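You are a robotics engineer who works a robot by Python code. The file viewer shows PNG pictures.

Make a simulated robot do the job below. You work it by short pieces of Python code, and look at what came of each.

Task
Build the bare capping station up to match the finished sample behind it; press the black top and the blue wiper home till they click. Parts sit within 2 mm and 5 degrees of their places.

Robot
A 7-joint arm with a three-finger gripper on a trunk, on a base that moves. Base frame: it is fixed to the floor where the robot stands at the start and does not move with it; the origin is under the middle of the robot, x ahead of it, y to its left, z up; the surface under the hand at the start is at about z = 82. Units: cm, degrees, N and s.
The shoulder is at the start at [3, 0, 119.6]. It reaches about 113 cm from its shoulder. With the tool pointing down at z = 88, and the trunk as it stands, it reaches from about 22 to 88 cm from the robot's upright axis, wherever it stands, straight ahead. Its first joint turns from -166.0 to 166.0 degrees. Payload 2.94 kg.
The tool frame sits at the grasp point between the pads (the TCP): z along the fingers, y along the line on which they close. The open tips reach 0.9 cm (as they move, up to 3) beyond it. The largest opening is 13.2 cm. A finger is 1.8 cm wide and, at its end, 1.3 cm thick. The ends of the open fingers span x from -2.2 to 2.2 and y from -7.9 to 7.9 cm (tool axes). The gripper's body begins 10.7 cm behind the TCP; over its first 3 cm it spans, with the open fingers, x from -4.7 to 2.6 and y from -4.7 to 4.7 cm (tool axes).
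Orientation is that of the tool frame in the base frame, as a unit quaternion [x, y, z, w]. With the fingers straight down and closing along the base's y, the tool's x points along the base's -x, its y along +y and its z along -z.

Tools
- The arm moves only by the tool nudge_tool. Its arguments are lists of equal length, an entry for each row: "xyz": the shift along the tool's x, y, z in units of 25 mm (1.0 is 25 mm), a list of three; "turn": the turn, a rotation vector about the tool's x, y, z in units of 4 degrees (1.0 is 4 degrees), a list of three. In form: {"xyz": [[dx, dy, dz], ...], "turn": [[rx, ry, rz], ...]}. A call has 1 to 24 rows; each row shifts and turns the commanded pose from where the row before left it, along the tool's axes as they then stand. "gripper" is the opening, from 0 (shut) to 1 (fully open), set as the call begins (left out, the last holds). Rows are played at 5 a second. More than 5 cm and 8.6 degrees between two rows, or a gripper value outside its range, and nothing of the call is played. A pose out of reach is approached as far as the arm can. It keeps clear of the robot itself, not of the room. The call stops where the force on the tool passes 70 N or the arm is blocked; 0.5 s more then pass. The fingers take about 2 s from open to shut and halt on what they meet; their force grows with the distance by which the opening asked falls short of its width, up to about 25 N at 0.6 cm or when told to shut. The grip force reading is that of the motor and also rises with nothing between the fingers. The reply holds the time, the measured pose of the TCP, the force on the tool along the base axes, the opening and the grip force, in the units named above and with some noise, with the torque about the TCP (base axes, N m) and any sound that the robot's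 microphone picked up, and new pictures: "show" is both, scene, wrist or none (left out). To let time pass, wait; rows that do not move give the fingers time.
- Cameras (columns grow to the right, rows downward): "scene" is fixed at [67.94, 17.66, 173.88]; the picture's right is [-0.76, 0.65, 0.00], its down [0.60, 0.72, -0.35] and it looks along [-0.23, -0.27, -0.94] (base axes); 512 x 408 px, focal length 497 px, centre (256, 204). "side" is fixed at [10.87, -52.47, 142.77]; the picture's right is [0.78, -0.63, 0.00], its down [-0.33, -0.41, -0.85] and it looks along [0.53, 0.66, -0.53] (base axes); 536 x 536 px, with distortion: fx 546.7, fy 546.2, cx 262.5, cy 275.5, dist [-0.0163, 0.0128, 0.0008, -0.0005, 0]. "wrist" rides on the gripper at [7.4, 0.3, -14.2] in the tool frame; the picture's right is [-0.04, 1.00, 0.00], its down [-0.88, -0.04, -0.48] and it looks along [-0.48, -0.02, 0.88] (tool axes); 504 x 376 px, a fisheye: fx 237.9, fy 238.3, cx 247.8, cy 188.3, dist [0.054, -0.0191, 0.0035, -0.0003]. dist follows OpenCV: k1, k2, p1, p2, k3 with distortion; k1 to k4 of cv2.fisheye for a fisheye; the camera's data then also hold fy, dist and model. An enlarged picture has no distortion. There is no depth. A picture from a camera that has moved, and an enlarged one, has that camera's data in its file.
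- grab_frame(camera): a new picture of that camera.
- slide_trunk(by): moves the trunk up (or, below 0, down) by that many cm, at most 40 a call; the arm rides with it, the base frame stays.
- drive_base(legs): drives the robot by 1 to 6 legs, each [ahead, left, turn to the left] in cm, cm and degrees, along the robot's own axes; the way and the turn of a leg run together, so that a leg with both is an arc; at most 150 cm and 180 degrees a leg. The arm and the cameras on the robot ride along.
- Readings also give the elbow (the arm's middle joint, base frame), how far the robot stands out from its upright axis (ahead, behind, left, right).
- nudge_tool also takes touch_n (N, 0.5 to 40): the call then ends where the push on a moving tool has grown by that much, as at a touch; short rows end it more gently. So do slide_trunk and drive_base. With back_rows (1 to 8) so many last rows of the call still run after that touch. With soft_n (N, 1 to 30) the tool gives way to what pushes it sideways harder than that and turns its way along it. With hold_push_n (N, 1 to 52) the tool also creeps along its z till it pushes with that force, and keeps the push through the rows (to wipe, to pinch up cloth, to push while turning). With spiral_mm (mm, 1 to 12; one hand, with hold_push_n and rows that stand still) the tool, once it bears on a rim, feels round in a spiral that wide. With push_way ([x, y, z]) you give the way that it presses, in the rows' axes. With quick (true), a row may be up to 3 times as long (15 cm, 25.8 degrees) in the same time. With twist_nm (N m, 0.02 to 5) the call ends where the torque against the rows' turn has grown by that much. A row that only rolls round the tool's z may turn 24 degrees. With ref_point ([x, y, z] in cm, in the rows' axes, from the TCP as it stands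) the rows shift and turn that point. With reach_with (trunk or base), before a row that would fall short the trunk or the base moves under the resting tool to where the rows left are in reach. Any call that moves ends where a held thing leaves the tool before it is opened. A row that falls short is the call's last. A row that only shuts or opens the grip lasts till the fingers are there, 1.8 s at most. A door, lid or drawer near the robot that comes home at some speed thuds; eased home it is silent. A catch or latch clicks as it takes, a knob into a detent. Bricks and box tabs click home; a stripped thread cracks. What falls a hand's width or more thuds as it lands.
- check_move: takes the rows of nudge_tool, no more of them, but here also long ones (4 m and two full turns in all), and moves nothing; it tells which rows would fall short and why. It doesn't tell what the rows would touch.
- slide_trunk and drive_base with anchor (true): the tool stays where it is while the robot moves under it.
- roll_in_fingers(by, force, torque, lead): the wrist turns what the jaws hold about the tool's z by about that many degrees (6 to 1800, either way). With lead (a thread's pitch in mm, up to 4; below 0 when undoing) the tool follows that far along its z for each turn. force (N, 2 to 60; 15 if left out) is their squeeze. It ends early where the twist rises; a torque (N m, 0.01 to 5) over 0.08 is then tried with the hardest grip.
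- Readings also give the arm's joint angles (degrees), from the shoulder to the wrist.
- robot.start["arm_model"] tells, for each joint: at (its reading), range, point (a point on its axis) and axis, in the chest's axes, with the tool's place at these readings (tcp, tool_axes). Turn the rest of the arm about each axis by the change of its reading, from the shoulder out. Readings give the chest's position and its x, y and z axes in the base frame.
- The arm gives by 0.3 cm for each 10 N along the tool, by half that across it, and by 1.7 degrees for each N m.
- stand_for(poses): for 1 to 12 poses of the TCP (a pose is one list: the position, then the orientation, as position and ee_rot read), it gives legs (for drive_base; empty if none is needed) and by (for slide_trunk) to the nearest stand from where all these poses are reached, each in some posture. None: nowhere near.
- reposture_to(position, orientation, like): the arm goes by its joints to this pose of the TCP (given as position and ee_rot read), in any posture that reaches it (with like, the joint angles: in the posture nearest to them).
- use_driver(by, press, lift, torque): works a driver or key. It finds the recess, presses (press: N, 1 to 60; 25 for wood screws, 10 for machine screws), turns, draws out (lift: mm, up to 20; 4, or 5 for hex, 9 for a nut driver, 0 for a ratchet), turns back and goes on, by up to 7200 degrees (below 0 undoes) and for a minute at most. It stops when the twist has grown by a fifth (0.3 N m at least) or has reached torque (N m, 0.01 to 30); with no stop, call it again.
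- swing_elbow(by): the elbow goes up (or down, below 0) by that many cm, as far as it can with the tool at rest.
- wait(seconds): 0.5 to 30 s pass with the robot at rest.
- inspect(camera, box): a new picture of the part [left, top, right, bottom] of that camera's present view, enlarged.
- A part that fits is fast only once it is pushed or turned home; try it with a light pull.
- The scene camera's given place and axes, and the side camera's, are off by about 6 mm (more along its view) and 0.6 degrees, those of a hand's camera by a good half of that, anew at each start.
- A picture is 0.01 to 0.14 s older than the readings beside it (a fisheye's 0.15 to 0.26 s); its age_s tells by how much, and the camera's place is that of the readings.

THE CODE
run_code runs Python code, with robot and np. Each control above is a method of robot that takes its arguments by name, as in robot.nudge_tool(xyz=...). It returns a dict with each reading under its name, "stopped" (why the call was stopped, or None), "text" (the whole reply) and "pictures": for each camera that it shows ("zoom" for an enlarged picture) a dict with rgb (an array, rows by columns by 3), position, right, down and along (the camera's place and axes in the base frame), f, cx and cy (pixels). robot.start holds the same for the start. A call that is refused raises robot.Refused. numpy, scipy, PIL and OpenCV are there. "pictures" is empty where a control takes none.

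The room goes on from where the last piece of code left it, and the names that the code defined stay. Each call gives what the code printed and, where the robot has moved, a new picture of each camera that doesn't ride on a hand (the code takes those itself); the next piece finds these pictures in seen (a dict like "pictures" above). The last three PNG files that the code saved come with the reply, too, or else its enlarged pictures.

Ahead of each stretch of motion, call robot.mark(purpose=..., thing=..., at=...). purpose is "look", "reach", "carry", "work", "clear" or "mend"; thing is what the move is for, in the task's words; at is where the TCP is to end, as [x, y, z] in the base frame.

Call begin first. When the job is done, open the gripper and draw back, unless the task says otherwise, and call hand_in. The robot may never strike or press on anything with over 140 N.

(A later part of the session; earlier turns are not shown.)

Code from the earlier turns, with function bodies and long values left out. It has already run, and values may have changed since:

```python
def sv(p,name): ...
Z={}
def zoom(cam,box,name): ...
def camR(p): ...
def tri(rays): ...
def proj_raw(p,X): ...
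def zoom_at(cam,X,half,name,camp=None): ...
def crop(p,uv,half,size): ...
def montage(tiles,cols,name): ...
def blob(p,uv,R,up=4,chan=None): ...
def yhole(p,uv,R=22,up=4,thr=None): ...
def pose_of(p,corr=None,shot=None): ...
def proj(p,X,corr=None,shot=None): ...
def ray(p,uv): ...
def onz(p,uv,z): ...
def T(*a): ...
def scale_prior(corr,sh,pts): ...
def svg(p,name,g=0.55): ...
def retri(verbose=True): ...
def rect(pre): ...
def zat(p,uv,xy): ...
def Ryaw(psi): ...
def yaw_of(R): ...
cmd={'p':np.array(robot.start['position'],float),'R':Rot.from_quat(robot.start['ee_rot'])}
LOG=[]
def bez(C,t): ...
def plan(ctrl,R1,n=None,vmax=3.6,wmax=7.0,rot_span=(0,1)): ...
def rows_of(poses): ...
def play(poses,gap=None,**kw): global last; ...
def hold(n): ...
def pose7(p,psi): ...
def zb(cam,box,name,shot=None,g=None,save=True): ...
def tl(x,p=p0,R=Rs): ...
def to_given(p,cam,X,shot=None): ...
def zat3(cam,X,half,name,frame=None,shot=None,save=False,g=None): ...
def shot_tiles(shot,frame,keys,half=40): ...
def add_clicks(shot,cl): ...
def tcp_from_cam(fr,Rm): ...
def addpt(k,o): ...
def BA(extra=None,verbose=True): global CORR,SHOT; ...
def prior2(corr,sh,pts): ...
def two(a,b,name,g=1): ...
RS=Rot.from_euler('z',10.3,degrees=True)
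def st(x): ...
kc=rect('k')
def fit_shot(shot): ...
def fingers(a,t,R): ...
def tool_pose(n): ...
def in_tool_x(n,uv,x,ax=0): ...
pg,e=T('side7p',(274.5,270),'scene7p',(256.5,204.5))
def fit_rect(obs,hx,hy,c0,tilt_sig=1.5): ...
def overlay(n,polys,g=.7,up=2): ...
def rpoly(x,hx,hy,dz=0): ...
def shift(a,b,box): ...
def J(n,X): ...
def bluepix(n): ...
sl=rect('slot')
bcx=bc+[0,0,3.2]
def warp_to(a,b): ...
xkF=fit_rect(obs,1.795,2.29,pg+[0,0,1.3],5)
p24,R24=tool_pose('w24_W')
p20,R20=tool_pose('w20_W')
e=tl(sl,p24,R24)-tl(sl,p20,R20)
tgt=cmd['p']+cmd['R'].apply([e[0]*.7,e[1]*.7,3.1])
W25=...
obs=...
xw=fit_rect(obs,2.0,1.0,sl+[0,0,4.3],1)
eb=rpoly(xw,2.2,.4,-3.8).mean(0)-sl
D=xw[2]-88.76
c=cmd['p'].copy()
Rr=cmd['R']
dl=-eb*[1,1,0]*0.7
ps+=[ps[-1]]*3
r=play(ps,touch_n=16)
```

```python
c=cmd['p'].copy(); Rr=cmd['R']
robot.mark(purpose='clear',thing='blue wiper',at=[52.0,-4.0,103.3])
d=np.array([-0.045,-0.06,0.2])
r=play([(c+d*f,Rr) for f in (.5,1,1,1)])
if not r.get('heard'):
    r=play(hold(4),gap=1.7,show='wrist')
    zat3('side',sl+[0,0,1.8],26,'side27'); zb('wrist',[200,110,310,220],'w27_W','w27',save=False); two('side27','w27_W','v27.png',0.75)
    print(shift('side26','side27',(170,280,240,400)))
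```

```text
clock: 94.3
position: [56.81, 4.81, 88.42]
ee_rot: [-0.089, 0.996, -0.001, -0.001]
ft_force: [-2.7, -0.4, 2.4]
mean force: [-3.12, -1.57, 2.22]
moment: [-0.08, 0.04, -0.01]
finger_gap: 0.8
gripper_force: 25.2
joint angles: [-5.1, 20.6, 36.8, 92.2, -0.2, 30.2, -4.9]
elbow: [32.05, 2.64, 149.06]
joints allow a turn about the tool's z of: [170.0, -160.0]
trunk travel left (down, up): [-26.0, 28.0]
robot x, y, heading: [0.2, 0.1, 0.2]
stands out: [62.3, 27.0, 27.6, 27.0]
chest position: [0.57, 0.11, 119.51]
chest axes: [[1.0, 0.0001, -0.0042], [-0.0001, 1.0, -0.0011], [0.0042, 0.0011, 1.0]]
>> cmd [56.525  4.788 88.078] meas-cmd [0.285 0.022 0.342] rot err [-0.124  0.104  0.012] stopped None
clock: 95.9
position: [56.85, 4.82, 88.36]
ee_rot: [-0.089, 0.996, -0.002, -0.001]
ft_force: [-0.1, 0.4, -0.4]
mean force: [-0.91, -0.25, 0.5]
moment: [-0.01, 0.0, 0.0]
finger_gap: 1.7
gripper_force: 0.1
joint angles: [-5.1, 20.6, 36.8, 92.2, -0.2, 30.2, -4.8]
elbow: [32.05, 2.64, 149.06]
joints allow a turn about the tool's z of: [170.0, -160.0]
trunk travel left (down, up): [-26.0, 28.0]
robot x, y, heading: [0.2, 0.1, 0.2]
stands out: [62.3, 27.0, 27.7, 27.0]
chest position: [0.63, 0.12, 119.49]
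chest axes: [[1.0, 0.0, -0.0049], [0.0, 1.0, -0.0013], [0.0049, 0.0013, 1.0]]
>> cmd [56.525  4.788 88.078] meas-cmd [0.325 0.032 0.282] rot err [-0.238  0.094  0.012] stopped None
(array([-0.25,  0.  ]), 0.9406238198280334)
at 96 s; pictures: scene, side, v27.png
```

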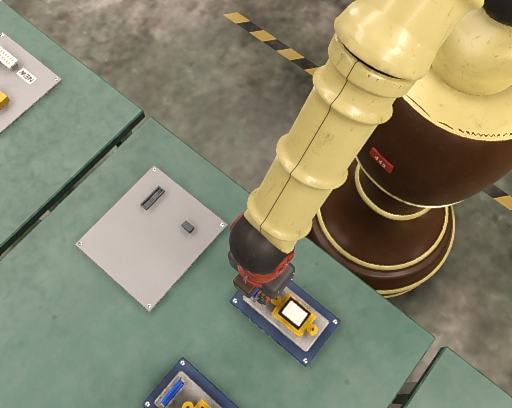

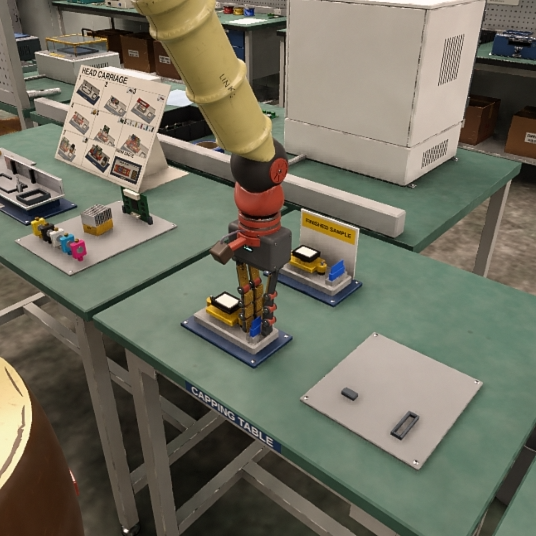

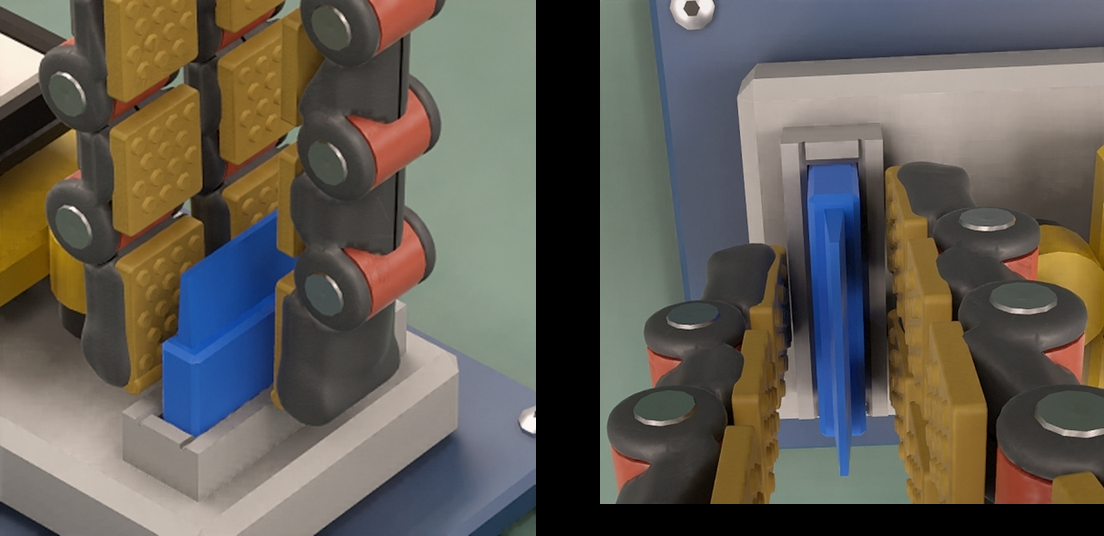

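```python
c=cmd['p'].copy(); Rr=cmd['R']
r=play(plan([c+[0,0,5]],Rr,n=5))
c=cmd['p'].copy()
r=play(plan([c+[0,0,6],[54.5,1,102],[51.9,-4,103]],Rr,vmax=3.0),gap=13.2)
zat3('side',bcx,56,'sideG',save=False); two('sideG','side_sample3','vG.png',.75)
zat3('side',pg+[0,0,.5],27,'sideGk'); zat3('scene',pg+[0,0,.5],25,'sceneGk'); two('sideGk','sceneGk','vGk.png',.6)
zat3('side',sl+[0,0,1.2],22,'sideGw'); zat3('scene',sl+[0,0,1],18,'sceneGw'); two('sideGw','sceneGw','vGw.png',.8)
zat3('side',sl+[0,0,1.8],26,'side28'); print('wiper since snap',shift('side27','side28',(180,285,260,400)))
print('black since last look',shift('sideFk','sideGk',(100,130,450,380)),shift('sceneFk','sceneGk',(120,55,405,340)))
print('grey block',T('side_K',(97,220),'scene_K',(416,328))[0]); zat3('scene',kc+[0,4,-1],20,'sceneGg'); n=warp_to('c_tray','sceneGg'); u=proj('sceneGg',[59.7,-13.8,83.6])[0].astype(int); print(shift(n,'sceneGg',(u[0]-45,u[1]-40,u[0]+60,u[1]+60)))
```

```text
clock: 97.5
position: [56.58, 4.62, 93.45]
ee_rot: [-0.089, 0.996, -0.002, -0.001]
ft_force: [-0.1, 0.6, -0.4]
moment: [0.0, 0.01, -0.04]
finger_gap: 1.7
gripper_force: 0.1
joint angles: [-5.0, 16.1, 34.6, 94.1, -0.2, 35.0, -5.0]
elbow: [29.05, 2.17, 152.31]
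joints allow a turn about the tool's z of: [170.0, -160.0]
trunk travel left (down, up): [-26.0, 28.0]
robot x, y, heading: [0.2, 0.1, 0.2]
stands out: [62.3, 27.0, 27.7, 27.0]
chest position: [0.62, 0.12, 119.49]
chest axes: [[1.0, 0.0, -0.0048], [0.0, 1.0, -0.0013], [0.0048, 0.0013, 1.0]]
>> cmd [56.525  4.788 93.078] meas-cmd [ 0.055 -0.168  0.372] rot err [-0.238  0.094  0.012] stopped None
clock: 99.6
position: [52.04, -4.0, 103.3]
ee_rot: [-0.09, 0.996, -0.001, 0.002]
ft_force: [-0.9, 0.7, 0.1]
moment: [0.02, -0.03, 0.0]
finger_gap: 12.42
gripper_force: 0.0
joint angles: [4.8, 3.4, 31.6, 102.2, 0.1, 42.3, -15.2]
elbow: [20.61, -1.24, 157.7]
joints allow a turn about the tool's z of: [180.0, -150.0]
trunk travel left (down, up): [-26.0, 28.0]
robot x, y, heading: [0.2, 0.1, 0.2]
stands out: [57.5, 27.0, 27.5, 27.0]
chest position: [0.41, 0.11, 119.58]
chest axes: [[1.0, 0.0, -0.0039], [0.0, 1.0, -0.0006], [0.0039, 0.0006, 1.0]]
>> cmd [ 51.9  -4.  103. ] meas-cmd [0.14 0.   0.3 ] rot err [-0.094 -0.238  0.127] stopped None
wiper since snap (array([-112.5 ,   87.25]), 0.6396734714508057)
black since last look (array([0., 0.]), 0.9998813271522522) (array([0., 0.]), 0.9999200105667114)
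grey block [ 59.32  -14.775  83.63 ]
(array([0.75, 0.25]), 0.9214246273040771)
at 100 s; pictures: scene, side, vG.png, vGk.png, vGw.png
```

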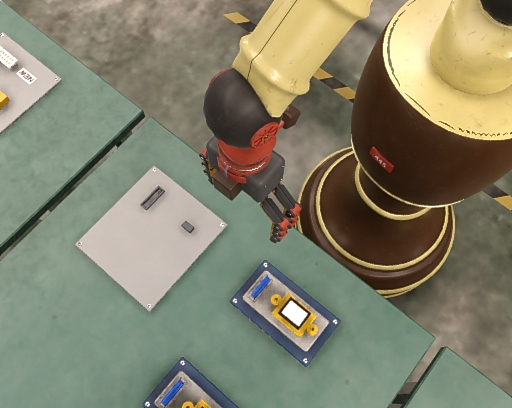

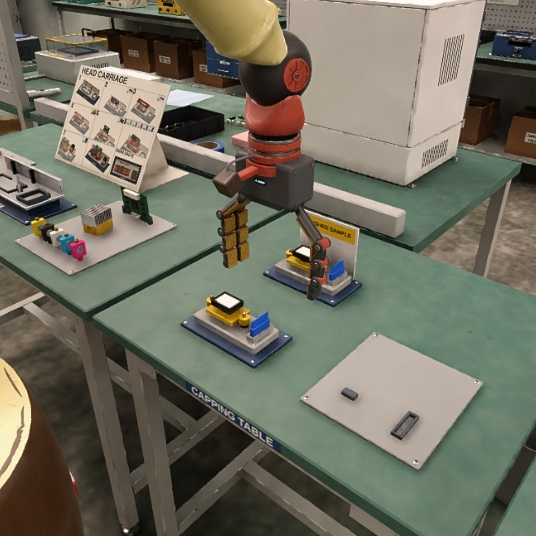

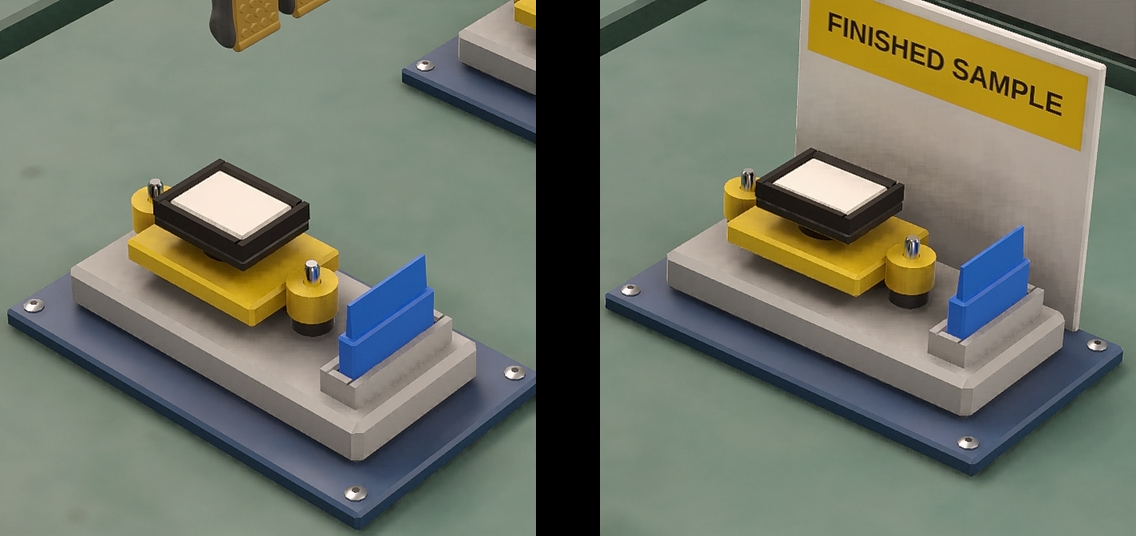

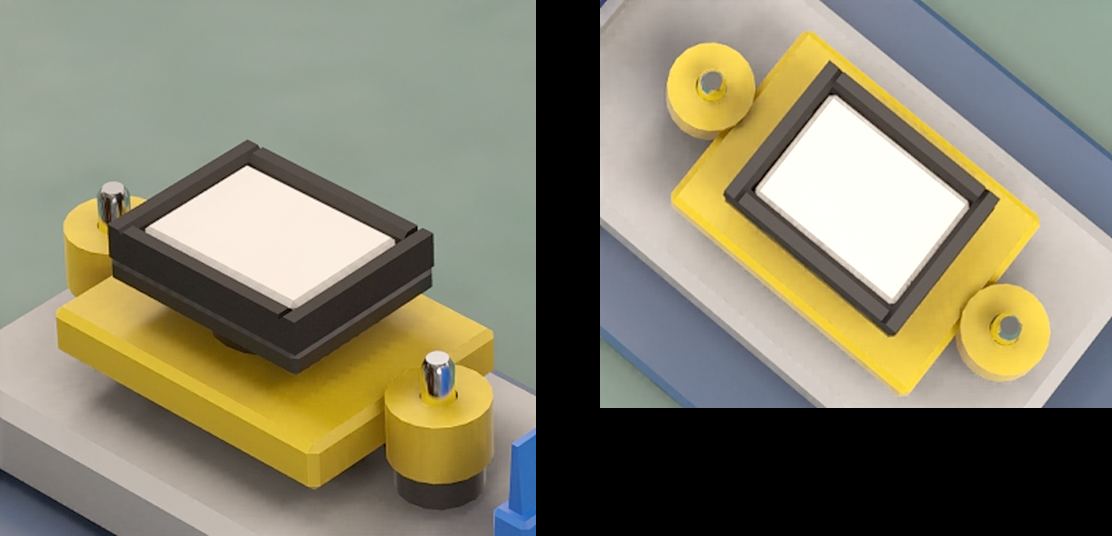

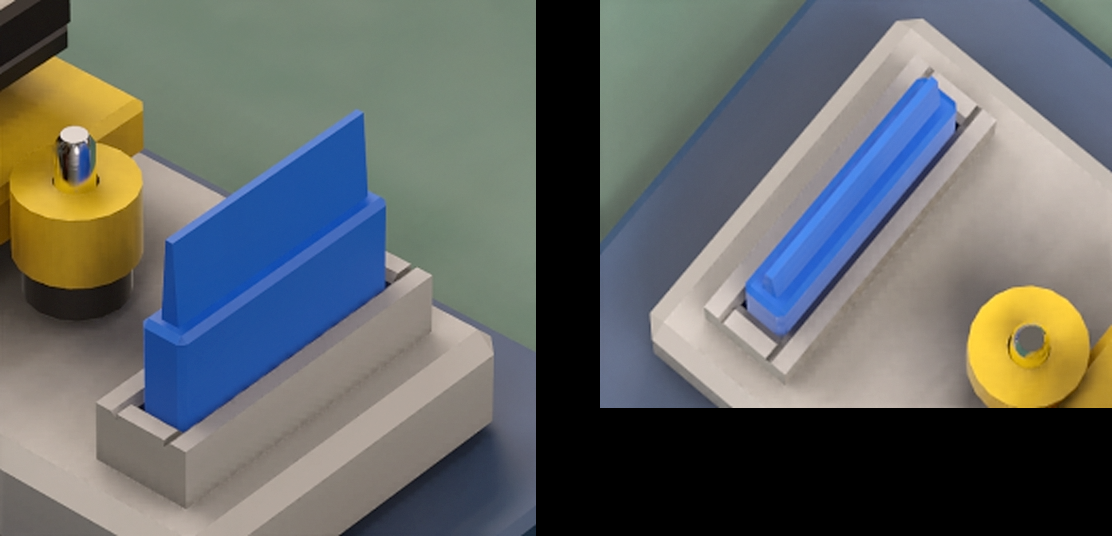

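```python
a=T('sideGw',(170.5,242),'sceneGw',(332,81)); b=T('sideGw',(360,112),'sceneGw',(168,280)); print('wiper',st(a[0]),st(b[0]),a[1],b[1])
def bm(n):
    a=np.asarray(Z[n]['rgb']).astype(float); q=dict(Z[n]); m=np.clip((a[...,2]-a[...,0])/80,0,1)*255; q['rgb']=np.dstack([m]*3); Z[n+'_m']=q; return n+'_m'
print('wiper outline since the snap, px',shift(bm('side26'),bm('side28'),(150,235,240,450)))
P=np.array([T('sideGk',a,'sceneGk',b)[0] for a,b in [((291,301),(234,98)),((389,237),(161,188)),((247,167),(291,298)),((151,227),(365,205))]]); print('pad',st(P.mean(0)),P[:,2])
E=[T('sideGk',a,'sceneGk',b)[0] for a,b in [((316,446),(209,37)),((66,305),(434,218))]]; print('yellow corners',[st(x) for x in E])
print('black',st(xkF[:3]),xkF[3:])
print([(rr['clock'],rr.get('heard')) for _,_,rr in LOG if rr.get('heard')])
```

```text
wiper [-1.964 -5.797 88.685] [ 2.031 -5.771 88.665] [0.005 0.005] [0.001 0.001]
wiper outline since the snap, px (array([-0.25, -0.25]), 0.9989486932754517)
pad [ 0.     1.822 88.511] [88.503 88.561 88.494 88.485]
yellow corners [array([-2.225, -1.304, 86.609]), array([-2.253,  4.824, 86.752])]
black [ 0.007  1.787 88.609] [0.181 0.479 0.188]
[(35.9, 'snap'), (76.1, 'snap'), (79.6, 'pop'), (93.4, 'snap')]
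at 100 s; pictures: none, as the robot has not moved
```

Request:
hand_in()

```text
Handed in.
```

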